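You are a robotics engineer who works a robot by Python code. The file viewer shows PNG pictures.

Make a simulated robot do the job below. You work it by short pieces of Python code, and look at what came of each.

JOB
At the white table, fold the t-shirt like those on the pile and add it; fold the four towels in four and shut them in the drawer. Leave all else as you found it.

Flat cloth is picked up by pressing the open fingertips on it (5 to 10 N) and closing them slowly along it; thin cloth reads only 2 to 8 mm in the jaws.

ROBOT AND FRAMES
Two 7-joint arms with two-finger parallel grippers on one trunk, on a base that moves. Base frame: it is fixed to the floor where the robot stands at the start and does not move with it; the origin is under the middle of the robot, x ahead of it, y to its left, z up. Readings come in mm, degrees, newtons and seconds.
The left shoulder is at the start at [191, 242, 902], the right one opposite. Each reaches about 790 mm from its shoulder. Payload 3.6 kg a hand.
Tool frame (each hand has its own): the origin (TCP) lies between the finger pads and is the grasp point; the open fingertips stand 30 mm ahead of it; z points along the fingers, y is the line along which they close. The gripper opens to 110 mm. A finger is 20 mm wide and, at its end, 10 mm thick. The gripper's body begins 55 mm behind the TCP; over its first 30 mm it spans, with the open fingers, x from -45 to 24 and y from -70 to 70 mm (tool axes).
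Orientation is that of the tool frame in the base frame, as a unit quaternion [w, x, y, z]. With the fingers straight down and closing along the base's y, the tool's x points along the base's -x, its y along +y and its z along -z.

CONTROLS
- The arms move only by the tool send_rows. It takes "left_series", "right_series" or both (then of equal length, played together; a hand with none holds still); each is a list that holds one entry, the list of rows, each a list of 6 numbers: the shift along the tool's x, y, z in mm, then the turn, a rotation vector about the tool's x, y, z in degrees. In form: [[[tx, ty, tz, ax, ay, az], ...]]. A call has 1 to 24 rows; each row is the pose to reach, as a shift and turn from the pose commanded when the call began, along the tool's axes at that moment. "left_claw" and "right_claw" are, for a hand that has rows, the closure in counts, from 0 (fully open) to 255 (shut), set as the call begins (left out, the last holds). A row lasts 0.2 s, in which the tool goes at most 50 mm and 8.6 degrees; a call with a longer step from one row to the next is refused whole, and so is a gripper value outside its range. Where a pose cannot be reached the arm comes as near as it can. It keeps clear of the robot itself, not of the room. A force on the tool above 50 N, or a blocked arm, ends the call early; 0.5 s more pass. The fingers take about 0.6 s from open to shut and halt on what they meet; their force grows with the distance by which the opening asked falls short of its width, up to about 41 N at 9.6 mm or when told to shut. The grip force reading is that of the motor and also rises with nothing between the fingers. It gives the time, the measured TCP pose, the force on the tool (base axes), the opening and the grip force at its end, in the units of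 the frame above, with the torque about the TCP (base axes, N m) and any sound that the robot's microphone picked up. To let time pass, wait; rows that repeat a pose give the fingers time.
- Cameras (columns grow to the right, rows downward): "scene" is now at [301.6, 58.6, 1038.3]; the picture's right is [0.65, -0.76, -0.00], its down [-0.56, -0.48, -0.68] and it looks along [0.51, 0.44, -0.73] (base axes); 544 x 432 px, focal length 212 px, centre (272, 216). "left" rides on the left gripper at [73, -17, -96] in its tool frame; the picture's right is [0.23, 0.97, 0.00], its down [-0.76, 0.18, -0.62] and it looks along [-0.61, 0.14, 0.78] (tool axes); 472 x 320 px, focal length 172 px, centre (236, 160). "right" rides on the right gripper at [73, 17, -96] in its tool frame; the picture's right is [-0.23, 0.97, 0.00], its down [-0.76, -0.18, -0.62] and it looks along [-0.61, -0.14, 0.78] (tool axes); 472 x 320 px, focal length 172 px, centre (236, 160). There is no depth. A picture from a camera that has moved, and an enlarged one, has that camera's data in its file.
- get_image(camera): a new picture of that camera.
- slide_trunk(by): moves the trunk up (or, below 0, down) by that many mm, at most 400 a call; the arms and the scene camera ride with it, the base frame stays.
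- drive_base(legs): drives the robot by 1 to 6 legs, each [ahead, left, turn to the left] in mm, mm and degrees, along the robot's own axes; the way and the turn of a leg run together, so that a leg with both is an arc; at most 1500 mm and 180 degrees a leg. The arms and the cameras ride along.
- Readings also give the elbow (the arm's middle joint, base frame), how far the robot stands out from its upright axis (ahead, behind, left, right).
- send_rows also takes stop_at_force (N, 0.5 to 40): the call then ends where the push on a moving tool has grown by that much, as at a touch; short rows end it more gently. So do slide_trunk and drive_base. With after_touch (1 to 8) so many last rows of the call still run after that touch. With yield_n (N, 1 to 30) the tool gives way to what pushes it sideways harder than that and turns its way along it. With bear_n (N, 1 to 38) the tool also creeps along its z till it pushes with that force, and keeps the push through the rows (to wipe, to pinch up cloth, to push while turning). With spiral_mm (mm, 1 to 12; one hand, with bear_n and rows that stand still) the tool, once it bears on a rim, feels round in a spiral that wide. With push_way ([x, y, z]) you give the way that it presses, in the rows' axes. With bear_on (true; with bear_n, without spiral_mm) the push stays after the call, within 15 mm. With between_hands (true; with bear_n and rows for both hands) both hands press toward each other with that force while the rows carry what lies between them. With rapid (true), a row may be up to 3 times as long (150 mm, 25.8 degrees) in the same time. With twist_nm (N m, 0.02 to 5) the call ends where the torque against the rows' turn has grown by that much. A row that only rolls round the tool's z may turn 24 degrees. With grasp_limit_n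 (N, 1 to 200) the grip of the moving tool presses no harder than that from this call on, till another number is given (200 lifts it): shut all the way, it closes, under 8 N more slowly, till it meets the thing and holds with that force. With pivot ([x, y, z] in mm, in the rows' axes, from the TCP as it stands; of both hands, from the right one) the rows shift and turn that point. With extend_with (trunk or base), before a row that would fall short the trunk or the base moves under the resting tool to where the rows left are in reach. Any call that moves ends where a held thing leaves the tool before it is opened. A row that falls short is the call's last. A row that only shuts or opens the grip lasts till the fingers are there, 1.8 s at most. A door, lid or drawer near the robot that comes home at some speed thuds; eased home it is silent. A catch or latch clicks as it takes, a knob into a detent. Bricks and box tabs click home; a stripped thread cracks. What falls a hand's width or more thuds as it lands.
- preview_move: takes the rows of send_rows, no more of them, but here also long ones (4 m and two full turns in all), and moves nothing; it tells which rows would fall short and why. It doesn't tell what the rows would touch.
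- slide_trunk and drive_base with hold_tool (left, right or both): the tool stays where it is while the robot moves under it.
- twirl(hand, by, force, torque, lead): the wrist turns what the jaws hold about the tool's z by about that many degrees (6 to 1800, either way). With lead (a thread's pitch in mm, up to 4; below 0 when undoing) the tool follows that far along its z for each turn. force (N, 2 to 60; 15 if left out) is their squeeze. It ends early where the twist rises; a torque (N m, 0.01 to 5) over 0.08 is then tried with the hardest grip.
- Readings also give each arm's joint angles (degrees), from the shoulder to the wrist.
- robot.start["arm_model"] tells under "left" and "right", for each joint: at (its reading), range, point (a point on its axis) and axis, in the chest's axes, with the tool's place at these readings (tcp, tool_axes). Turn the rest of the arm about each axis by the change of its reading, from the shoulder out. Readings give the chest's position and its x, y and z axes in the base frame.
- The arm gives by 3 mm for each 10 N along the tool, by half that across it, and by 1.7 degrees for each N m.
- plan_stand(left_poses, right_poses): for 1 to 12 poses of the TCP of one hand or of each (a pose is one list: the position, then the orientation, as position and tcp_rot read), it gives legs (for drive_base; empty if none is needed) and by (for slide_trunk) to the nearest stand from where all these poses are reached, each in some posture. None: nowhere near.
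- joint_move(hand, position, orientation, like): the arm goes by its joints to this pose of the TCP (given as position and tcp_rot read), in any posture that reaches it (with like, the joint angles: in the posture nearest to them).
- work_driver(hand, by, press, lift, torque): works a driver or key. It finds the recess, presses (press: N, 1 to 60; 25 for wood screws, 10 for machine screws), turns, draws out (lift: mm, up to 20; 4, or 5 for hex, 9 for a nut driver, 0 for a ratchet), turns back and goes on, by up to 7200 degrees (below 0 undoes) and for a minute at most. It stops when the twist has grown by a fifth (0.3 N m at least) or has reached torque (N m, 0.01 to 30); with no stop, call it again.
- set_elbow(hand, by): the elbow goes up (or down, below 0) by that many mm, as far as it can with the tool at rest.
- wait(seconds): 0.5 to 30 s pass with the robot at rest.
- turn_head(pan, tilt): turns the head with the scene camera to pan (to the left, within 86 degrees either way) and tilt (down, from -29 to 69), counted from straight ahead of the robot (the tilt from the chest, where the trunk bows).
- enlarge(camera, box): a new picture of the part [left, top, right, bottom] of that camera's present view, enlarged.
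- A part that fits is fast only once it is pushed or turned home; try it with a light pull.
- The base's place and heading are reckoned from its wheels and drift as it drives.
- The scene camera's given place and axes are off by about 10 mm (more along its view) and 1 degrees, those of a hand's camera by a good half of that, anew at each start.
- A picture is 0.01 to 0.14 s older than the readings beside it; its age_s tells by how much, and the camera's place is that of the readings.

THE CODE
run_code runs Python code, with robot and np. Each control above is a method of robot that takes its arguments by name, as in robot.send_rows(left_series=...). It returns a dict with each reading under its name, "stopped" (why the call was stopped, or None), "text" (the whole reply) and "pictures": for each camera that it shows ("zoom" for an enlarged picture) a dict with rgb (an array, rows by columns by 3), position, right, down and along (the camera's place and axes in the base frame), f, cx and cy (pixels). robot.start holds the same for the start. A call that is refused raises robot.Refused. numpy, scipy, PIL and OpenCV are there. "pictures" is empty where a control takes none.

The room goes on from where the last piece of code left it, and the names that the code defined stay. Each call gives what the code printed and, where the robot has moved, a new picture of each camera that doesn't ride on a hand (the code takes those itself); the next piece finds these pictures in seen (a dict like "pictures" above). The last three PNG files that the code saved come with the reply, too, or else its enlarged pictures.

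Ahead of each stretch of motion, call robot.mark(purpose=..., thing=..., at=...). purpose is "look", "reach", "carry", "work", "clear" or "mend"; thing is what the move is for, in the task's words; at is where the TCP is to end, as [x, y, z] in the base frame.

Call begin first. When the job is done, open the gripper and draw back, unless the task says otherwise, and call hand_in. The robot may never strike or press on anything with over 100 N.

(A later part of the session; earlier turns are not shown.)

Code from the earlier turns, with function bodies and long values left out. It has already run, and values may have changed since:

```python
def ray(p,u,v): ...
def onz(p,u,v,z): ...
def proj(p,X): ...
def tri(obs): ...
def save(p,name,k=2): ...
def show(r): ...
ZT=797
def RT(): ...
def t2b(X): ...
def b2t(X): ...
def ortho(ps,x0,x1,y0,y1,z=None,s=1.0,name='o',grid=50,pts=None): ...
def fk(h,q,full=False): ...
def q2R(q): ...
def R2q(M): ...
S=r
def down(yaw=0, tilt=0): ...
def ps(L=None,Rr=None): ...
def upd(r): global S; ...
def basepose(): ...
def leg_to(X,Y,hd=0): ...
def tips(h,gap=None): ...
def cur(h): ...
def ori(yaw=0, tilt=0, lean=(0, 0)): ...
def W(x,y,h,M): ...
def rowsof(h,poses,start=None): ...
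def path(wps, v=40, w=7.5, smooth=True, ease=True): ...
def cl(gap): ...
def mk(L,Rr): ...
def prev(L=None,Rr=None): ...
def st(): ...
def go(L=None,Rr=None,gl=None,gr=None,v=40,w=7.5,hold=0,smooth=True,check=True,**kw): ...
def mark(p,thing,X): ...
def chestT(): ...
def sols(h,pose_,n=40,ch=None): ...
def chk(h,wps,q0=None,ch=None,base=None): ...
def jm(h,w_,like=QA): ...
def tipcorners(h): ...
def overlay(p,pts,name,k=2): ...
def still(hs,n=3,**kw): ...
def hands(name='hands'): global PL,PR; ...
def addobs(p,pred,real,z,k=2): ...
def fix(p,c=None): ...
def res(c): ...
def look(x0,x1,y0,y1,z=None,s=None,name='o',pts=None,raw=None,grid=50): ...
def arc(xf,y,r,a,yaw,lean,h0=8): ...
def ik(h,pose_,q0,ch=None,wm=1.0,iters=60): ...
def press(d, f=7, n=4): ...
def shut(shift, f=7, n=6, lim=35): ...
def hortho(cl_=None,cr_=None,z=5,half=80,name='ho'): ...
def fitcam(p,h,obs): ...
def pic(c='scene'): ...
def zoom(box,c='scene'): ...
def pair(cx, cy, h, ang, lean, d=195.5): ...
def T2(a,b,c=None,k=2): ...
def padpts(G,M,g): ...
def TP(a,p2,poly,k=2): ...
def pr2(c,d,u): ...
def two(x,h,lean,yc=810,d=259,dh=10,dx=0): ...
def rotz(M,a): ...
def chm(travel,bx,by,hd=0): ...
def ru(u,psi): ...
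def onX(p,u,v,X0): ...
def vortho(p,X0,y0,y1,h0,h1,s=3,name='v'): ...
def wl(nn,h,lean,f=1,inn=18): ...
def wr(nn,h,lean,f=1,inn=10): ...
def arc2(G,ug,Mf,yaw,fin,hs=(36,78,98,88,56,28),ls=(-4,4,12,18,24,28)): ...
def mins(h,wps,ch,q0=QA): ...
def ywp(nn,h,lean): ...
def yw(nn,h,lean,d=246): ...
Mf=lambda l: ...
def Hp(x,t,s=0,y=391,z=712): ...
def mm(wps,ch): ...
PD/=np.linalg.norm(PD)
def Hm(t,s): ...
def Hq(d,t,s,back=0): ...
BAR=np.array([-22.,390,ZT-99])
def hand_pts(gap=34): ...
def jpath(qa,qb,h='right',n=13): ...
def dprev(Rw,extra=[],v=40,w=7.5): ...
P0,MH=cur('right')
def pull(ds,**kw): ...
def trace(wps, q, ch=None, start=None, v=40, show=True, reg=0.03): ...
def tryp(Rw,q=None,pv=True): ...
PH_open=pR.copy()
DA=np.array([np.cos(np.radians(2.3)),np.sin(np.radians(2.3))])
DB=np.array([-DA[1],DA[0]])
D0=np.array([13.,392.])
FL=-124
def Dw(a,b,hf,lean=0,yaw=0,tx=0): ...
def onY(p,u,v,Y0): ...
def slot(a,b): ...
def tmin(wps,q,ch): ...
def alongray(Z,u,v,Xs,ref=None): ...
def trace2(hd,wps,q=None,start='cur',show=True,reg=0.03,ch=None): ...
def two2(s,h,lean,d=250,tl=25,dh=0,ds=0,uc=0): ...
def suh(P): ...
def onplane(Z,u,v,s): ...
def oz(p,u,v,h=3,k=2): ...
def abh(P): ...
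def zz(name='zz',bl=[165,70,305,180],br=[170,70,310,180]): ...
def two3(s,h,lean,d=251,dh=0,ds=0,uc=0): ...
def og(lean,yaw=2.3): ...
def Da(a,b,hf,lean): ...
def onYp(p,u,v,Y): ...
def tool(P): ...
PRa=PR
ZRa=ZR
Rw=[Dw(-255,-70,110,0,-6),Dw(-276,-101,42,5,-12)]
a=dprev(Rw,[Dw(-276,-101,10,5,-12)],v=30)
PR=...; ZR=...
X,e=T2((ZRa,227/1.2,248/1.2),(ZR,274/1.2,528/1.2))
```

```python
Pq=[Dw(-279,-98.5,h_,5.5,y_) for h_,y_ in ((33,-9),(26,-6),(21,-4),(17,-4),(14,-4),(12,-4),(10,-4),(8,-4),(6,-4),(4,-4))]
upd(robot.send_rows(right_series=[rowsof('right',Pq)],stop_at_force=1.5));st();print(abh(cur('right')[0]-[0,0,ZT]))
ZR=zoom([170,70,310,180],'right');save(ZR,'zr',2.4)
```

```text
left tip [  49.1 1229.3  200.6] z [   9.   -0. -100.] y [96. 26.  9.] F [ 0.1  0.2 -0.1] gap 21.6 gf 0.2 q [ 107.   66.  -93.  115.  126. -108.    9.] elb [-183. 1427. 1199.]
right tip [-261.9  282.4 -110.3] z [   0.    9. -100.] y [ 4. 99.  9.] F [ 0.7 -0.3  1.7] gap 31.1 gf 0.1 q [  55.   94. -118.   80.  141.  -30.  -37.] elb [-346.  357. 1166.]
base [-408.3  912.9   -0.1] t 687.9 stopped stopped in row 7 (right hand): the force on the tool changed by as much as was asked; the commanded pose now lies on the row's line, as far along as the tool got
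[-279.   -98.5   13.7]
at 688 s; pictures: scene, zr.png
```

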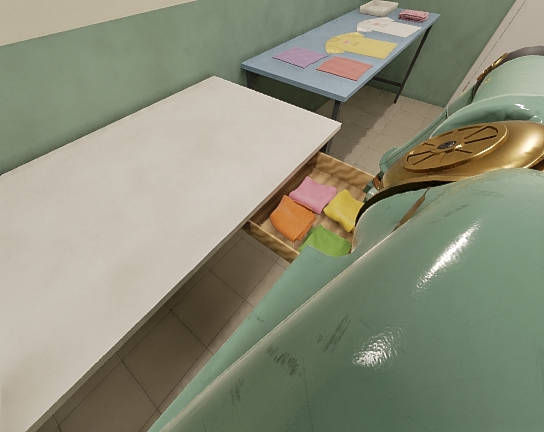

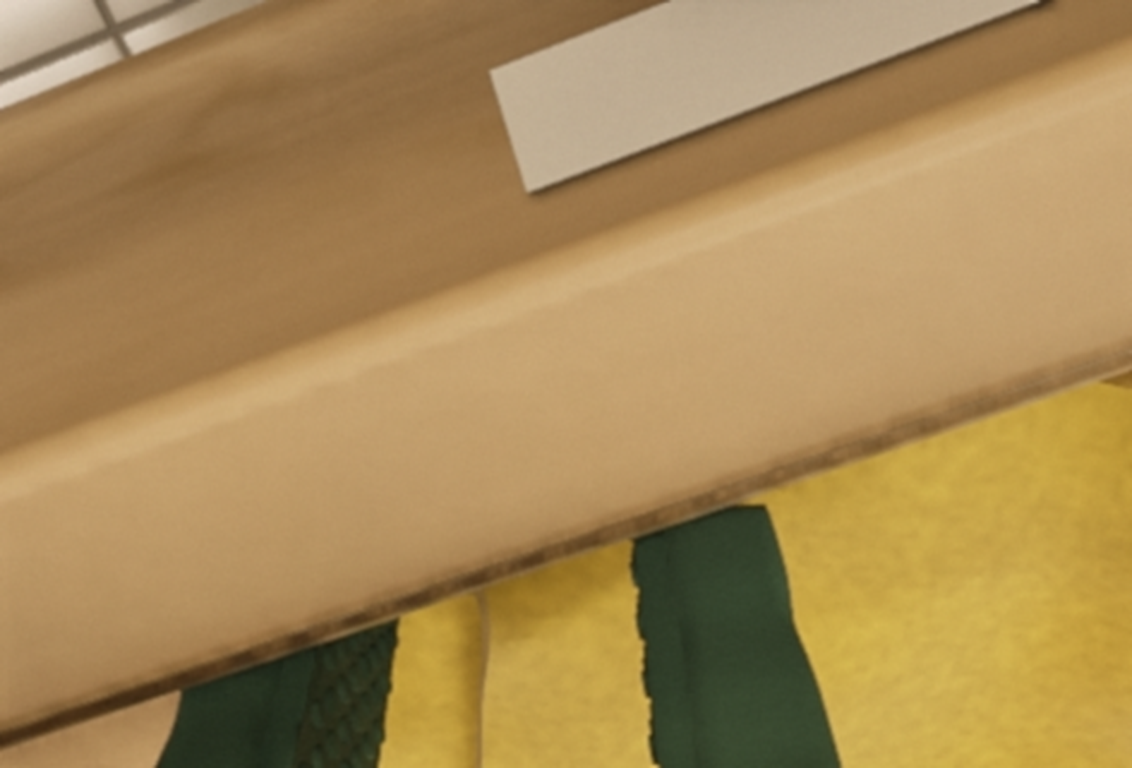

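```python
pc,Mc=cur('right')
Pq=[(pc+np.array([*DB[:2],0.06])*13.5*min(1,(i+1)/3),Mc) for i in range(6)]
upd(robot.send_rows(right_series=[rowsof('right',Pq)],right_claw=255,grasp_limit_n=35));st();print(abh(cur('right')[0]-[0,0,ZT]))
ZR=zoom([150,70,330,200],'right');save(ZR,'zr',2.4)
```

```text
left tip [  49.1 1229.3  200.7] z [   9.   -0. -100.] y [96. 26.  9.] F [ 0.   0.2 -0.1] gap 21.6 gf 0.0 q [ 107.   66.  -93.  115.  126. -108.    9.] elb [-183. 1427. 1199.]
right tip [-262.7  296.2 -109.1] z [   0.    9. -100.] y [ 4. 99.  9.] F [0.3 0.1 1.1] gap 2.8 gf 41.1 q [  54.   95. -116.   84.  134.  -28.  -32.] elb [-351.  357. 1171.]
base [-408.3  912.9   -0.1] t 689.3 stopped None
[-279.3  -84.6   14.9]
at 689 s; pictures: scene, zr.png
```

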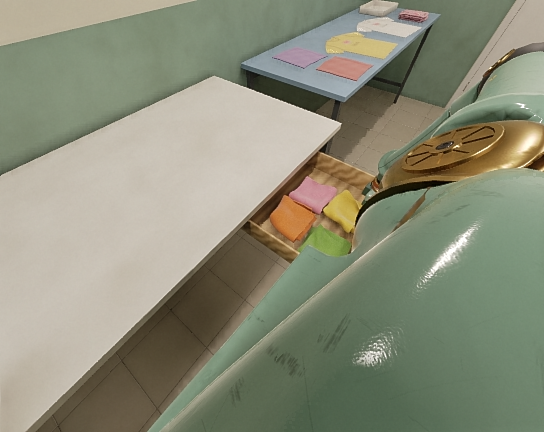

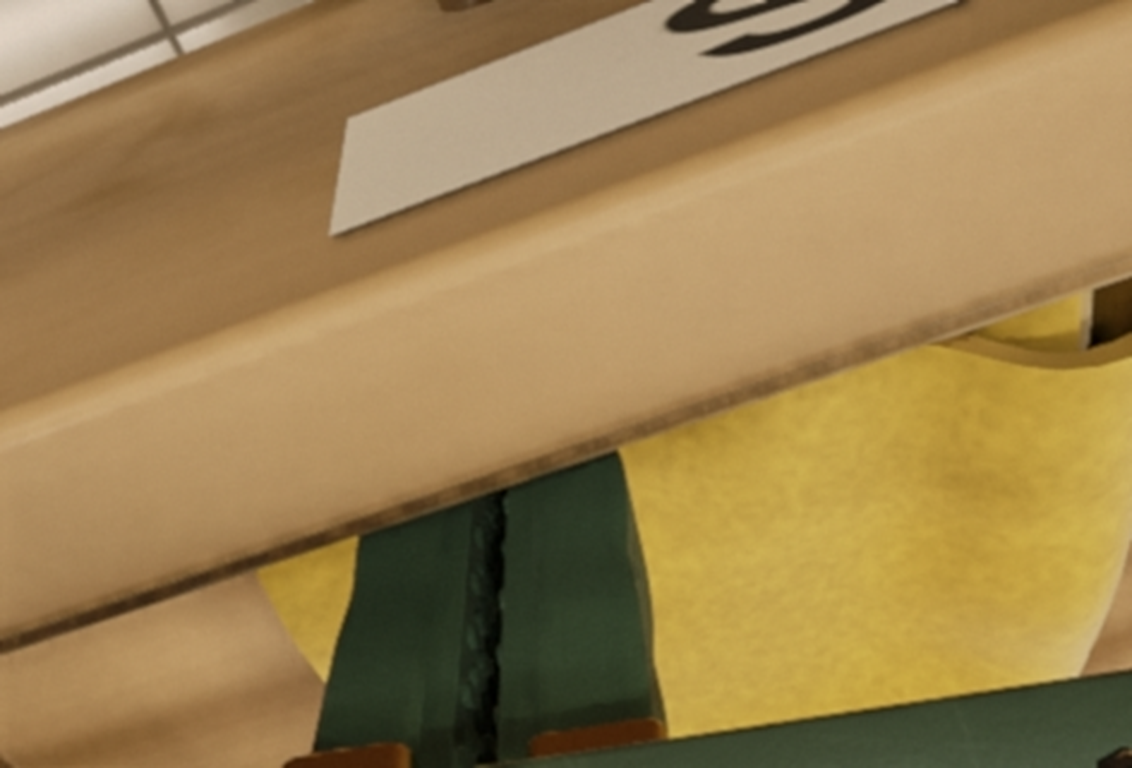

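```python
go(None,[Dw(-277,-85,34,6,-3),Dw(-266,-96,48,8,3)],v=16,w=5);st()
ZR=zoom([110,40,370,200],'right');save(ZR,'zr',2.4)
```

```text
left tip [  49.1 1229.3  200.7] z [   9.   -0. -100.] y [96. 26.  9.] F [-0.   0.3  0.1] gap 21.6 gf 0.1 q [ 107.   66.  -93.  115.  126. -108.    9.] elb [-183. 1427. 1199.]
right tip [-249.2  285.2  -76.2] z [ -1.  14. -99.] y [-9. 99. 14.] F [0.4 0.1 0.6] gap 2.8 gf 41.3 q [  57.   99. -112.   83.  137.  -41.  -37.] elb [-361.  357. 1183.]
base [-408.3  912.9   -0.1] t 691.1 stopped None
at 691 s; pictures: scene, zr.png
```

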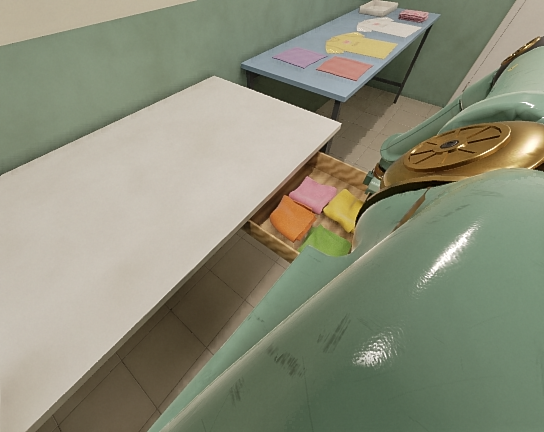

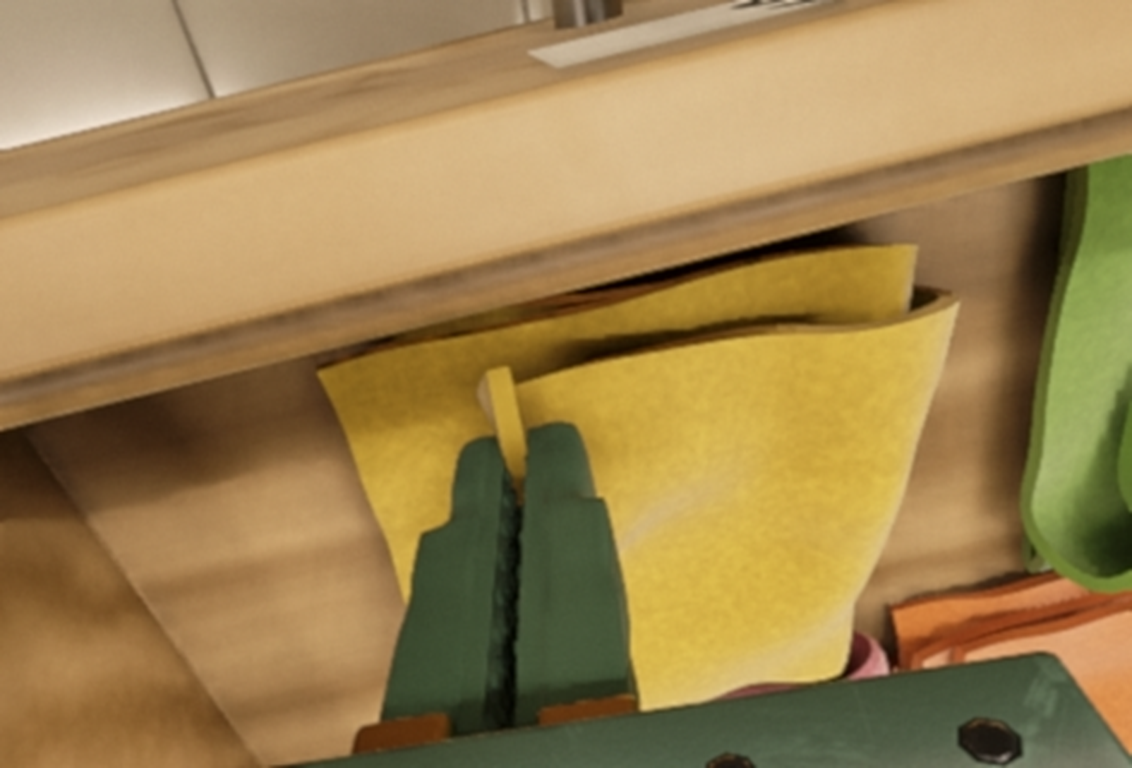

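```python
go(None,[Dw(-263,-105,38,9,5),Dw(-262,-109,23,9,6)],v=14,w=5)
mark('clear','yellow towel',Dw(-250,-90,150,0)[0]-[0,0,ZT])
Pq=[Dw(-262,-112,24,9,6),Dw(-262,-117,27,8,6),Dw(-262,-121,33,7,6)]
upd(robot.send_rows(right_series=[rowsof('right',Pq)],right_claw=cl(28)))
go(None,[Dw(-260,-125,62,6,5),Dw(-235,-70,150,0,0)],v=28);st()
PR=pic('right');save(PR,'r',2.4)
hortho(None,(-200,330),z=FL+14,half=130)
```

```text
left tip [  49.2 1229.1  200.7] z [   9.   -0. -100.] y [96. 26.  9.] F [-0.   0.2  0.2] gap 21.6 gf 0.2 q [ 107.   66.  -93.  115.  126. -108.    9.] elb [-183. 1427. 1199.]
right tip [-219.4  312.7   25.9] z [  -0.   -0. -100.] y [ -5. 100.  -0.] F [0.4 0.2 0.5] gap 27.6 gf 0.0 q [ 52. 114. -91. 108. 109. -50.   1.] elb [-409.  374. 1253.]
base [-408.3  912.9   -0.1] t 695.1 stopped None
at 695 s; pictures: scene, r.png, ho.png
```

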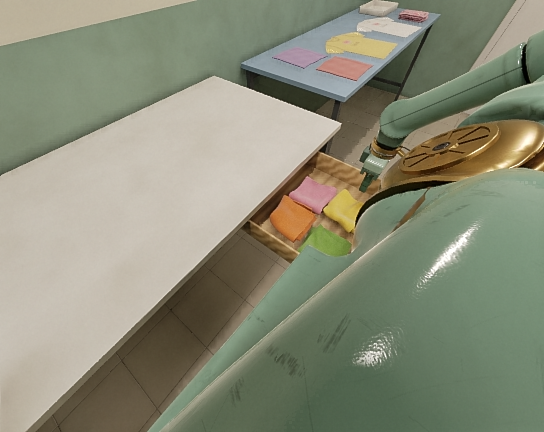

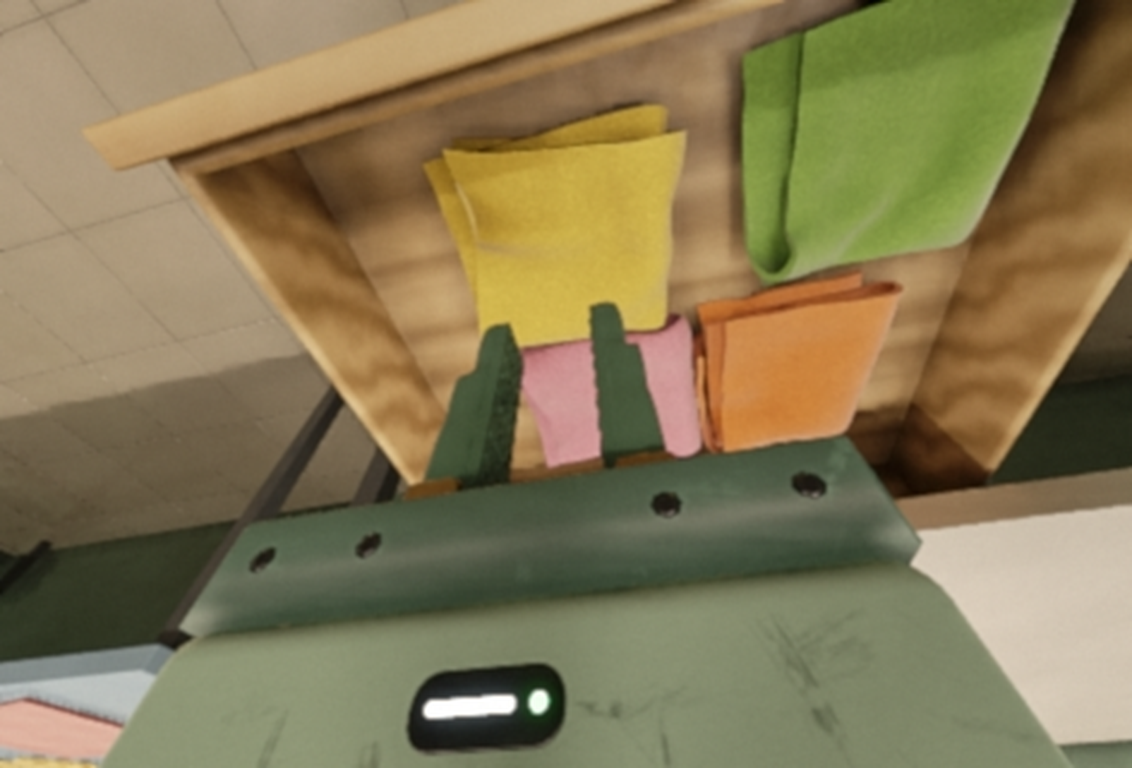

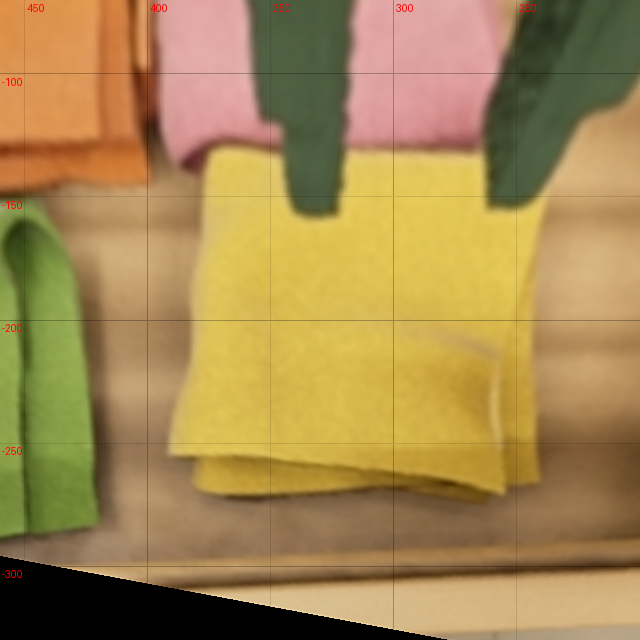

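```python
print(np.round(Hm(44,6)*100),np.round(Hm(20,0)*100))
for t0 in (44,25):
    print('t0',t0)
    Rw=[W(-300,345,45,ori(35,0,(10,0))),W(-385,375,20,ori(75,0,(t0*0.8,0))),Hq(336,t0,0,55),Hq(336,t0,0)]+[Hq(d,t0+(44-t0)*(336-d)/336,0) for d in (250,170,90,0)]+[Hq(0,44,0,80)]
    trace2('right',Rw)
print(BAR+PD*336-[0,0,ZT])
X=T2((PR,0,0),(PR,1,1)) if False else None
```

```text
[[ 10. -72.  69.]
 [-99.  -2.  12.]
 [ -8. -69. -72.]] [[   3.  -94.   34.]
 [-100.   -3.    1.]
 [  -0.  -34.  -94.]]
t0 44
r [-300.  345.   45.] m 14 e 0 [  63.  133. -109.  121.  104.  -34.  -48.] elb [-502.  425. 1284.] wr [-338.  345. 1059.]
r [-385.  375.   20.] m 0 e 21 [  78.  147. -135.  111.  164.  -29. -172.] elb [-581.  484. 1246.] wr [-492.  360. 1001.]
r [-384.  379.  -72.] m 0 e 53 [ 101.  147. -145.   98.  142.  -33. -172.] elb [-590.  488. 1142.] wr [-482.  354.  909.]
r [-345.  381. -112.] m 0 e 49 [ 112.  147. -147.   92.  140.  -37. -172.] elb [-580.  488. 1098.] wr [-460.  345.  877.]
r [-259.  383. -112.] m 0 e 39 [ 120.  147. -147.   95.  128.  -34. -164.] elb [-565.  488. 1063.] wr [-400.  353.  867.]
r [-179.  385. -112.] m 0 e 26 [ 133.  147. -147.   97.  105.  -38. -140.] elb [-535.  488. 1016.] wr [-326.  357.  865.]
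r [ -99.  388. -112.] m 0 e 35 [ 148.  147. -147.   94.   94.  -50. -126.] elb [-485.  488.  970.] wr [-252.  349.  871.]
r [ -10.  390. -112.] m 0 e 59 [ 168.  147. -147.   83.   92.  -66. -121.] elb [-405.  487.  932.] wr [-173.  322.  878.]
r [-65. 389. -54.] m 0 e 47 [ 150.  147. -147.  104.   80.  -50. -109.] elb [-479.  488.  966.] wr [-219.  377.  907.]
t0 25
r [-300.  345.   45.] m 14 e 0 [  63.  133. -109.  121.  104.  -34.  -48.] elb [-502.  425. 1284.] wr [-338.  345. 1059.]
r [-385.  375.   20.] m 0 e 0 [  73.  147. -130.  119.  124.  -22. -135.] elb [-572.  483. 1268.] wr [-460.  375. 1024.]
r [-373.  380.  -65.] m 1 e 0 [  95.  146. -144.  107.  120.  -22. -157.] elb [-589.  483. 1171.] wr [-466.  377.  931.]
r [-350.  380. -115.] m 0 e 11 [ 109.  147. -147.  100.  105.  -31. -142.] elb [-583.  488. 1108.] wr [-437.  368.  889.]
r [-263.  383. -115.] m 0 e 9 [ 121.  147. -147.  102.   92.  -36. -127.] elb [-564.  488. 1060.] wr [-370.  373.  879.]
r [-182.  385. -114.] m 0 e 14 [ 134.  147. -147.  101.   87.  -44. -119.] elb [-530.  488. 1011.] wr [-304.  368.  876.]
r [-101.  388. -113.] m 0 e 31 [ 149.  147. -147.   95.   88.  -55. -117.] elb [-481.  488.  967.] wr [-240.  353.  878.]
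r [ -10.  390. -112.] m 0 e 59 [ 168.  147. -147.   83.   92.  -66. -121.] elb [-405.  487.  932.] wr [-173.  322.  878.]
r [-65. 389. -54.] m 0 e 47 [ 150.  147. -147.  104.   80.  -50. -109.] elb [-479.  488.  966.] wr [-219.  377.  907.]
[-357.9  380.3  -99. ]
at 695 s; pictures: none, as the robot has not moved
```

```python
def Pp(d,tx,gapx=0,dh=0,yaw=0,yb=0):
    # shut fingers' -x face against the bar's front, bar d mm out; contact 12 mm up the fingers
    M=rotz(ori(yaw,0,(tx,0)),1.7);n=-M[:,0]
    return (BAR+PD*d+np.array([0,yb,dh])-n*(6+10+gapx)+M[:,2]*12,M)
for tx0,yaw in ((0,0),(-8,0),(8,0),(0,-15)):
    print(tx0,yaw)
    Rw=[Dw(-320,-35,150,0,yaw,tx0),Pp(336,tx0,16,105,yaw),Pp(336,tx0,14,0,yaw)]+[Pp(d,tx0+(18-tx0)*(336-d)/336,0,0,yaw*d/336) for d in (250,170,90,0)]+[Pp(0,18,60,40)]
    trace2('right',Rw)
```

```text
0 0
r [-305.  344.   26.] m 22 e 0 [  52.  125. -103.  119.  100.  -37.   -3.] elb [-450.  399. 1288.] wr [-305.  344. 1043.]
r [-390.  379.   -6.] m 19 e 0 [  56.  128. -123.  123.   78.  -23.    2.] elb [-478.  411. 1285.] wr [-390.  379. 1011.]
r [-388.  379. -111.] m 0 e 0 [  70.  107. -147.  108.   34.  -13.   46.] elb [-420.  368. 1193.] wr [-388.  379.  906.]
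r [-287.  382. -112.] m 3 e 0 [  59.  100. -127.  108.   43.  -16.   48.] elb [-375.  359. 1184.] wr [-305.  382.  904.]
r [-206.  385. -113.] m 23 e 0 [  56.   95. -116.  105.   54.  -20.   43.] elb [-348.  357. 1168.] wr [-240.  384.  901.]
r [-125.  387. -114.] m 33 e 0 [  58.   88. -109.  100.   64.  -23.   37.] elb [-319.  359. 1147.] wr [-175.  386.  897.]
r [ -34.  390. -115.] m 39 e 0 [  61.   80. -105.   90.   74.  -25.   31.] elb [-277.  368. 1120.] wr [-102.  388.  891.]
r [-91. 388. -94.] m 42 e 0 [  58.   89. -105.  101.   63.  -22.   38.] elb [-320.  358. 1151.] wr [-159.  386.  912.]
-8 0
r [-305.  344.   26.] m 26 e 0 [ 47. 121. -97. 118. 101. -47.   6.] elb [-427.  389. 1283.] wr [-275.  345. 1041.]
r [-391.  379.   -1.] m 20 e 0 [  49.  125. -116.  124.   80.  -32.   11.] elb [-450.  399. 1288.] wr [-361.  380. 1013.]
r [-389.  379. -107.] m 12 e 0 [  60.  104. -135.  109.   55.  -21.   35.] elb [-394.  362. 1195.] wr [-359.  380.  908.]
r [-288.  382. -111.] m 15 e 0 [  55.   99. -121.  108.   63.  -25.   35.] elb [-366.  358. 1182.] wr [-283.  382.  906.]
r [-207.  385. -112.] m 29 e 0 [  56.   94. -113.  105.   67.  -26.   35.] elb [-344.  357. 1166.] wr [-225.  384.  904.]
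r [-125.  387. -114.] m 35 e 0 [  58.   88. -108.   99.   70.  -26.   34.] elb [-317.  359. 1146.] wr [-168.  386.  899.]
r [ -34.  390. -115.] m 41 e 0 [  60.   80. -103.   90.   74.  -25.   30.] elb [-278.  368. 1119.] wr [-102.  388.  891.]
r [-91. 388. -94.] m 43 e 0 [  56.   89. -104.  101.   63.  -22.   38.] elb [-320.  358. 1151.] wr [-159.  386.  912.]
8 0
r [-305.  344.   26.] m 18 e 0 [  58.  129. -110.  119.  103.  -29.  -15.] elb [-477.  410. 1284.] wr [-336.  343. 1041.]
r [-388.  379.  -10.] m 16 e 0 [  60.  131. -129.  121.   86.  -13.  -16.] elb [-498.  421. 1280.] wr [-418.  378. 1005.]
r [-386.  379. -115.] m 0 e 2 [  60.  101. -147.  105.  -60.  -17.  146.] elb [-391.  361. 1188.] wr [-416.  379.  900.]
r [-285.  382. -114.] m 7 e 0 [  35.   98. -111.  108.  -23.  -13.  114.] elb [-356.  357. 1186.] wr [-326.  381.  900.]
r [-205.  385. -114.] m 37 e 0 [ 17.  94. -82. 106.  21. -13.  75.] elb [-335.  357. 1174.] wr [-254.  383.  897.]
r [-124.  387. -115.] m 40 e 0 [ 20.  89. -71. 100.  58. -20.  41.] elb [-324.  359. 1145.] wr [-182.  385.  894.]
r [ -34.  390. -115.] m 46 e 0 [ 29.  79. -67.  90.  75. -31.  27.] elb [-299.  369. 1101.] wr [-102.  388.  891.]
r [-91. 388. -94.] m 43 e 0 [ 23.  89. -70. 101.  63. -23.  38.] elb [-322.  358. 1150.] wr [-159.  386.  912.]
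0 -15
r [-305.  344.   26.] m 22 e 0 [  50.  125. -102.  119.  100.  -35.   12.] elb [-445.  398. 1291.] wr [-305.  344. 1043.]
r [-389.  388.   -6.] m 18 e 0 [  56.  129. -123.  124.   74.  -23.   21.] elb [-479.  412. 1285.] wr [-389.  388. 1011.]
r [-387.  387. -111.] m 0 e 0 [  70.  107. -147.  109.   28.  -14.   68.] elb [-418.  368. 1193.] wr [-387.  387.  906.]
r [-287.  385. -112.] m 4 e 0 [  55.   99. -124.  109.   39.  -16.   64.] elb [-370.  358. 1185.] wr [-304.  385.  904.]
r [-206.  387. -113.] m 27 e 0 [  52.   95. -112.  106.   53.  -20.   52.] elb [-346.  357. 1169.] wr [-240.  386.  901.]
r [-125.  388. -114.] m 37 e 0 [  54.   88. -105.  100.   64.  -23.   42.] elb [-319.  359. 1146.] wr [-175.  387.  897.]
r [ -34.  390. -115.] m 43 e 0 [  58.   80. -102.   90.   74.  -25.   30.] elb [-279.  368. 1118.] wr [-102.  388.  891.]
r [-91. 388. -94.] m 43 e 0 [  55.   89. -102.  101.   63.  -22.   38.] elb [-320.  358. 1151.] wr [-159.  386.  912.]
at 695 s; pictures: none, as the robot has not moved
```

```python
Rw=[Dw(-315,-40,150,0,0,-3),Pp(336,-6,16,100)]
ex=[Pp(336,-5,12,40),Pp(336,-4,10,2),Pp(330,-2,0,2)]+[Pp(d,t_,0,2) for d,t_ in ((290,1),(250,4),(210,7),(170,10),(130,13),(90,16),(45,18),(0,18))]+[Pp(0,18,50,30)]
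trace2('right',Rw+ex);a=dprev(Rw,ex,v=36)
if 'every row' in a['text']:
    mark('reach','drawer',Pp(336,-4,10,2)[0]-[0,0,ZT])
    go(None,Rw,gr=0,v=36);st()
    PR=pic('right');save(PR,'r',2.4)
```

```text
r [-300.  339.   26.] m 24 e 0 [  50.  123. -100.  118.  102.  -42.    0.] elb [-439.  393. 1284.] wr [-289.  340. 1043.]
r [-391.  379.   -8.] m 21 e 0 [  51.  125. -118.  123.   77.  -29.   10.] elb [-455.  399. 1283.] wr [-368.  380. 1008.]
r [-387.  379.  -69.] m 16 e 0 [  61.  114. -131.  115.   63.  -24.   22.] elb [-436.  377. 1229.] wr [-368.  380.  948.]
r [-385.  379. -107.] m 4 e 0 [  69.  107. -143.  109.   52.  -19.   33.] elb [-416.  367. 1195.] wr [-369.  380.  909.]
r [-368.  380. -108.] m 5 e 0 [  69.  106. -142.  109.   50.  -19.   35.] elb [-413.  366. 1193.] wr [-361.  380.  908.]
r [-328.  381. -109.] m 8 e 0 [  67.  104. -136.  109.   50.  -19.   39.] elb [-398.  363. 1189.] wr [-332.  381.  908.]
r [-287.  382. -110.] m 13 e 0 [  65.  101. -131.  109.   50.  -19.   41.] elb [-383.  360. 1184.] wr [-302.  382.  906.]
r [-246.  383. -111.] m 18 e 0 [  63.   98. -126.  108.   51.  -19.   43.] elb [-368.  358. 1177.] wr [-273.  383.  905.]
r [-206.  385. -112.] m 23 e 0 [  63.   96. -122.  106.   52.  -19.   44.] elb [-353.  357. 1169.] wr [-244.  384.  902.]
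r [-165.  386. -112.] m 27 e 0 [  62.   92. -118.  103.   53.  -19.   44.] elb [-338.  357. 1159.] wr [-214.  384.  899.]
r [-124.  387. -113.] m 30 e 0 [  62.   89. -115.  100.   55.  -19.   44.] elb [-322.  358. 1149.] wr [-185.  385.  896.]
r [ -78.  388. -113.] m 33 e 0 [  64.   85. -113.   96.   62.  -20.   40.] elb [-301.  362. 1137.] wr [-146.  386.  893.]
r [ -34.  390. -113.] m 35 e 0 [  66.   80. -111.   90.   74.  -24.   31.] elb [-275.  368. 1124.] wr [-102.  388.  893.]
r [ -81.  388. -101.] m 37 e 0 [  63.   87. -110.   98.   64.  -22.   38.] elb [-310.  360. 1144.] wr [-149.  386.  905.]
every row is in reach
left tip [  49.2 1229.2  200.6] z [   9.   -0. -100.] y [96. 26.  9.] F [0.2 0.3 0.5] gap 21.6 gf 0.1 q [ 107.   66.  -93.  115.  126. -108.    9.] elb [-184. 1427. 1200.]
right tip [-390.1  379.8   -8.6] z [ -10.   -0. -100.] y [ -3. 100.  -0.] F [0.8 0.5 0.5] gap 0.0 gf 29.2 q [  53.  125. -120.  123.   77.  -30.   10.] elb [-461.  401. 1282.]
base [-408.3  912.9   -0.1] t 696.9 stopped None
at 697 s; pictures: scene, r.png
```

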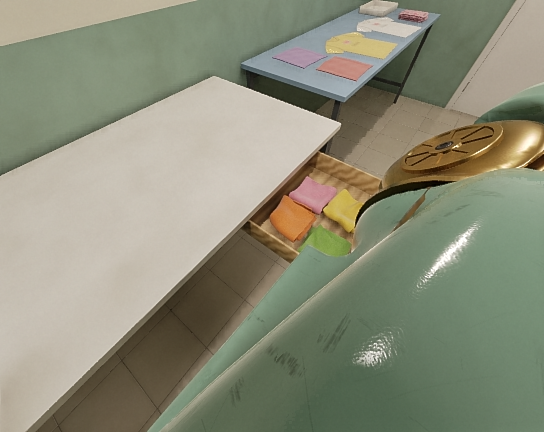

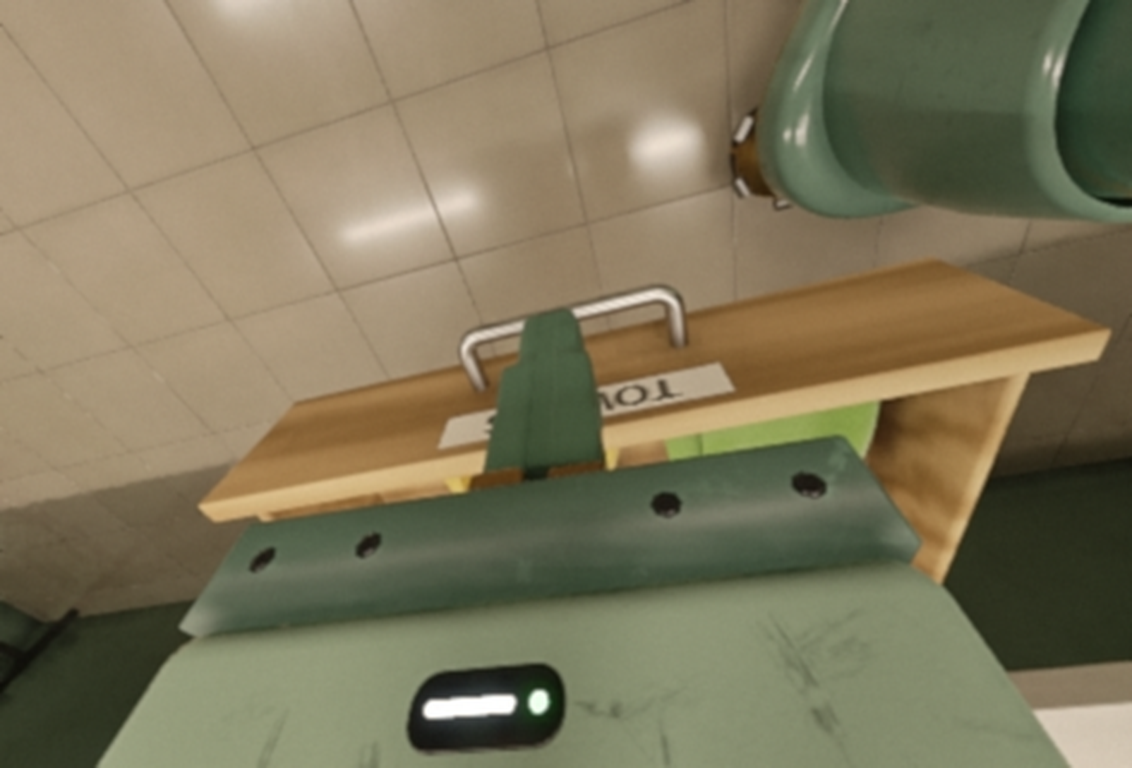

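```python
def onA(p,u,v,a0,k=2.4):
    o=b2t(p['position'])-[0,0,ZT];r=RT().T@ray(p,u/k,v/k);t=(a0-(o[:2]-D0)@DA[:2])/(r[:2]@DA[:2]);return o+t*r
print('panel top corners',oz(PR,200,507,FL+90,k=2.4),oz(PR,1110,331,FL+90,k=2.4),abh(oz(PR,200,507,FL+90,k=2.4)),abh(oz(PR,1110,331,FL+90,k=2.4)))
print('posts',onA(PR,482,386,-333),onA(PR,679,343,-333),'panel bottom',onA(PR,935,260,-333))
hp=(onA(PR,482,386,-333)[2]+onA(PR,679,343,-333)[2])/2
for h_ in (hp,-99):print('bar',h_,oz(PR,500,331,h_,k=2.4),oz(PR,630,299,h_,k=2.4),'front',oz(PR,610,296,h_,k=2.4))
```

```text
panel top corners [-307.9  140.5  -34. ] [-335.4  607.5  -34. ] [-330.8 -238.4   90. ] [-339.4  229.3   90. ]
posts [-316.9  307.7 -105.4] [-322.3  441.8 -109.1] panel bottom [-329.3  617.7 -149.4]
bar -107.2528589778356 [-353.6  331.3 -107.3] [-358.9  414.5 -107.3] front [-363.1  403.  -107.3]
bar -99 [-357.2  333.7  -99. ] [-362.3  414.   -99. ] front [-366.4  402.9  -99. ]
at 697 s; pictures: none, as the robot has not moved
```

```python
R1=[Pp(336,-5,13,45,0,-4),Pp(336,-3,10,-5,0,-4)]
R2=[Pp(336,0,0,-5,0,-4)]+[Pp(d,t_,0,-5,0,-4) for d,t_ in ((290,3),(210,8),(130,13),(60,16),(22,17))]
a=dprev(R1+R2,v=26)
if 'every row' in a['text']:
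    go(None,R1,v=30);st()
    mark('work','drawer',Pp(0,17,0,-5,0,-4)[0]-[0,0,ZT])
    go(None,R2,v=20);st()
    PR=pic('right');save(PR,'r',2)
```

```text
every row is in reach
left tip [  49.1 1229.3  200.7] z [   9.   -0. -100.] y [96. 26.  9.] F [0.3 0.2 0.3] gap 21.6 gf 0.1 q [ 107.   66.  -93.  115.  126. -109.    9.] elb [-183. 1427. 1199.]
right tip [-385.5  376.1 -114.6] z [  -6.   -0. -100.] y [ -3. 100.  -0.] F [0.8 0.1 0.1] gap 0.0 gf 29.4 q [  71.  106. -146.  107.   49.  -17.   34.] elb [-413.  366. 1189.]
base [-408.3  912.9   -0.1] t 698.4 stopped None
left tip [  48.4 1229.3  201. ] z [   9.   -0. -100.] y [96. 26.  9.] F [0.3 0.1 0.3] gap 21.6 gf 0.1 q [ 107.   66.  -93.  115.  126. -108.    9.] elb [-183. 1427. 1199.]
right tip [ -61.   384.8 -121.9] z [ 28.   1. -96.] y [ -3. 100.   0.] F [-10.    2.7  -1.6] gap 0.0 gf 28.8 q [  62.   81. -110.   91.   74.  -22.   30.] elb [-284.  366. 1126.]
base [-408.3  912.9   -0.1] t 702.4 stopped None
at 702 s; pictures: scene, r.png
```

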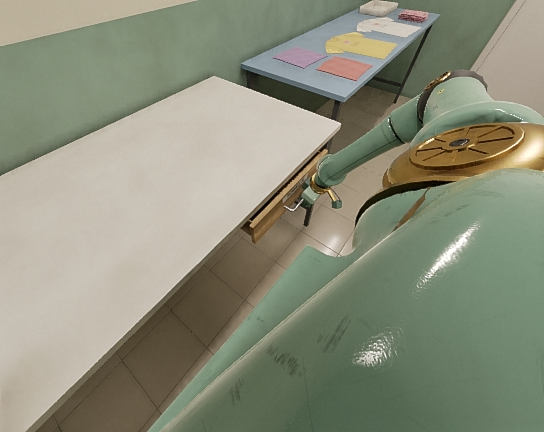

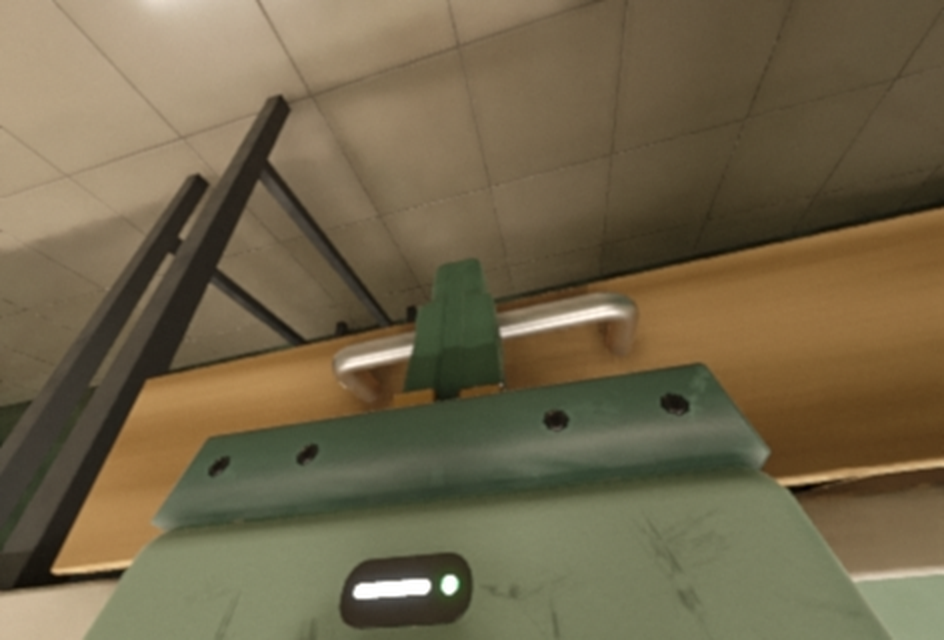

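```python
Pq=[Pp(d,17,0,-5,0,-4) for d in (18,14,10,7,4,2,0,-2,-4,-6,-8,-10,-12,-14,-16)]
r=upd(robot.send_rows(right_series=[rowsof('right',Pq)],stop_at_force=10));st();print([l for l in r['text'].split('\n') if not any(l.startswith(x) for x in('left_','right_','chest','head','stands','trunk','robot x'))])
Z=zoom([215,125,375,265]);save(Z,'z',2)
```

```text
left tip [  48.6 1229.7  200.8] z [   9.   -0. -100.] y [96. 27.  9.] F [0.5 0.2 0. ] gap 21.6 gf 0.0 q [ 107.   66.  -93.  115.  126. -108.    9.] elb [-184. 1427. 1199.]
right tip [ -28.5  386.2 -122.7] z [ 28.   1. -96.] y [ -3. 100.  -0.] F [-2.9  0.5  0.1] gap 0.0 gf 29.4 q [  64.   77. -108.   86.   79.  -25.   27.] elb [-266.  371. 1116.]
base [-408.1  912.8   -0.1] t 705.9 stopped stopped in row 14 (right hand): the force on the tool changed by as much as was asked; the commanded pose now lies on the row's line, as far along as the tool got
['t: 705.9', "right joints allow a turn about the tool's z of: [140.0, -200.0]", "stopped in row 14 (right hand): the force on the tool changed by as much as was asked; the commanded pose now lies on the row's line, as far along as the tool got"]
at 706 s; pictures: scene, z.png
```

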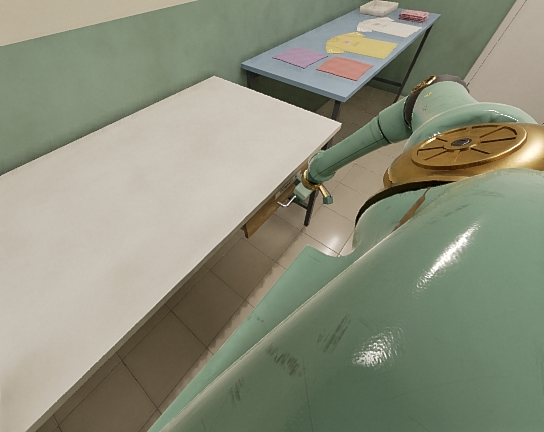

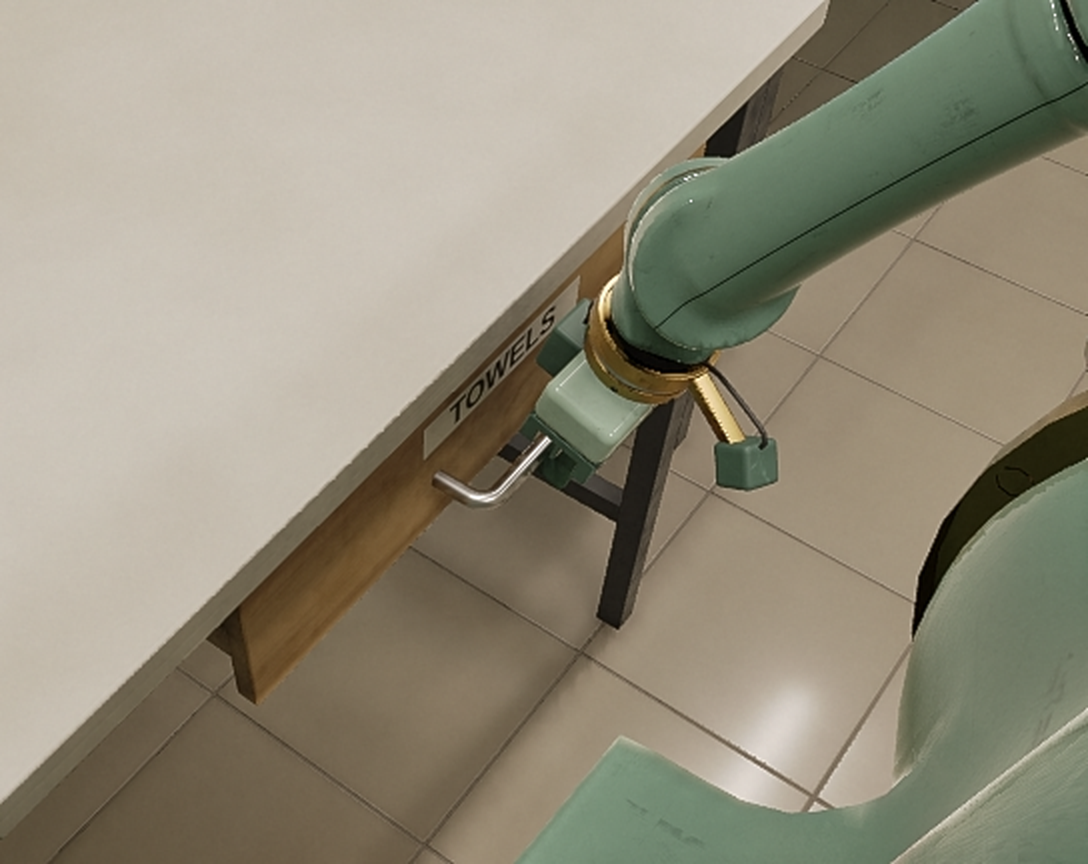

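```python
pr,Mr=cur('right')
Rw=[(pr+[-25,0,4],Mr),(pr+[-70,0,50],Mr),W(-120,395,70,ori(2,0,(6,0)))]
a=dprev(Rw,v=36)
mark('clear','drawer',Rw[-1][0]-[0,0,ZT])
go(None,Rw[:1],v=25)
Lc=cur('left')
go([Lc,Lc],Rw[1:],gr=110,gl=110,v=36);st()
PR=pic('right');save(PR,'r',2.4)
Z=zoom([215,125,375,265]);save(Z,'z',2)
```

```text
every row is in reach
left tip [  48.8 1229.2  200.6] z [   9.   -0. -100.] y [96. 26.  9.] F [0.2 0.3 0.2] gap 109.9 gf 0.0 q [ 107.   66.  -93.  115.  126. -109.    9.] elb [-183. 1427. 1199.]
right tip [-120.4  394.4   70. ] z [ 10.  -0. -99.] y [ -3. 100.  -0.] F [0.6 0.  0.1] gap 109.7 gf 0.1 q [ 68. 109. -86. 121. 102. -68.  30.] elb [-401.  366. 1217.]
base [-408.3  912.9   -0.1] t 708.6 stopped None
at 709 s; pictures: scene, r.png, z.png
```

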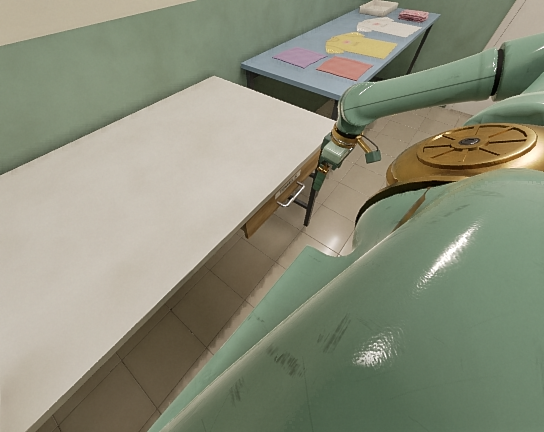

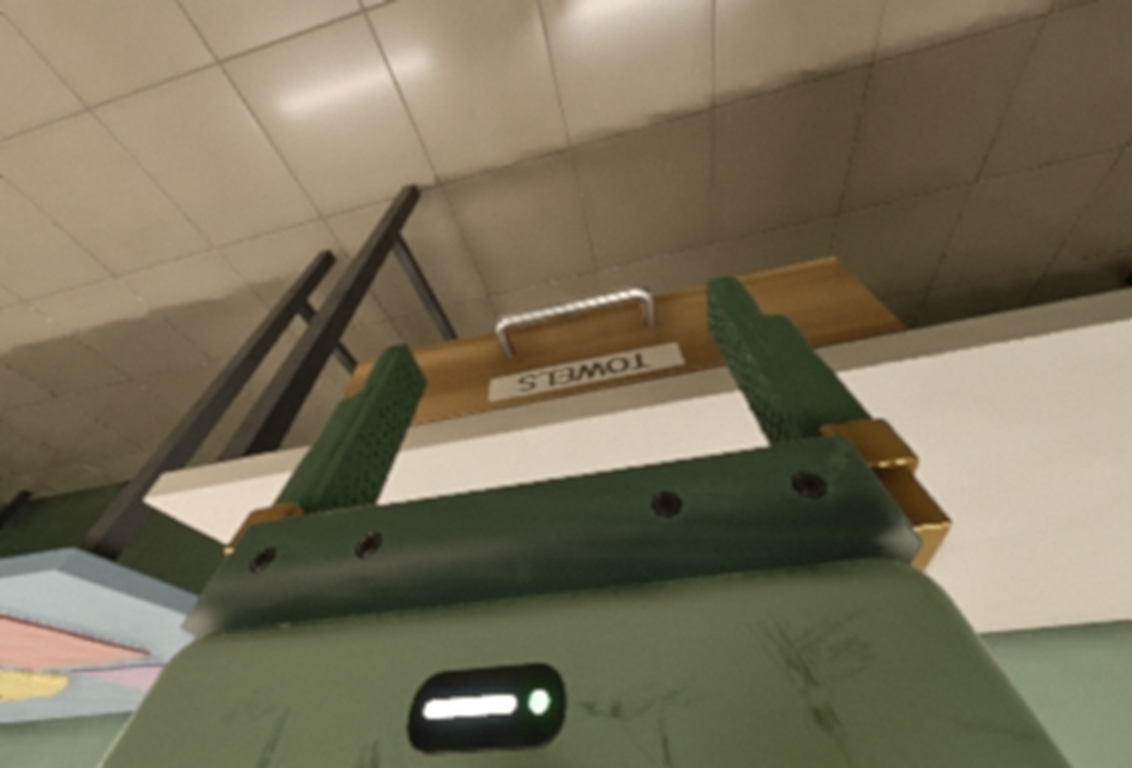

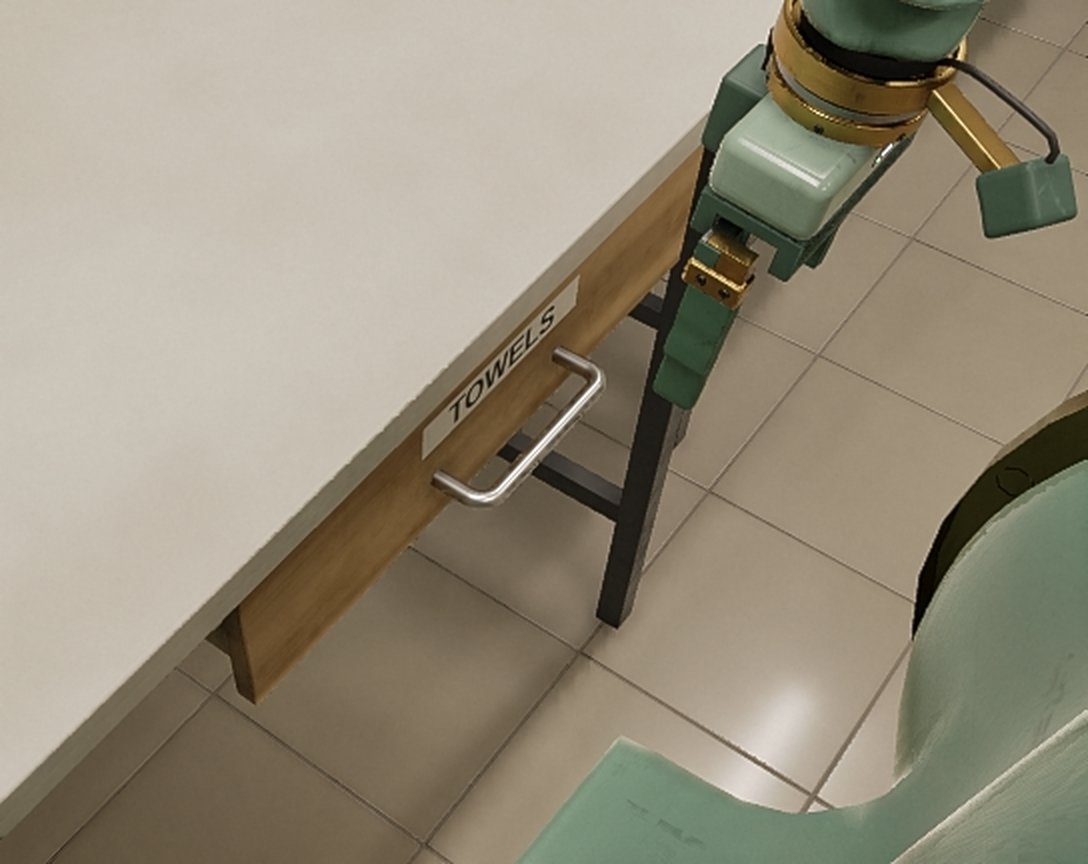

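```python
for nm,a_,b_ in [('bar L',(487,498),(645,293)),('bar R',(600,378),(500,326)),('post L',(437,480),(651,324)),('panel corner',(257,704),(835,257))]:
    X,e=T2((Z,*a_),(PR,b_[0]/1.2,b_[1]/1.2));print(nm,X,abh(X),e)
robot.mark(purpose='look',thing='t-shirt pile',at=[float(x) for x in S['left_position']])
upd(robot.turn_head(pan=25,tilt=45))
Zs=look(-60,420,1280,1760,z=ZT+50,raw='raw')
```

```text
bar L [ -17.5  448.3 -103.5] [-28.2  57.4  20.5] [0.4 0.4]
bar R [ -11.7  321.8 -105.1] [-27.5 -69.2  18.9] [2.5 2.5]
post L [  18.   452.4 -108.8] [ 7.4 60.2 15.2] [1.7 1.7]
panel corner [  11.2  623.5 -147.5] [  7.5 231.4 -23.5] [0.7 0.7]
at 710 s; pictures: scene, o.png, raw.png
```

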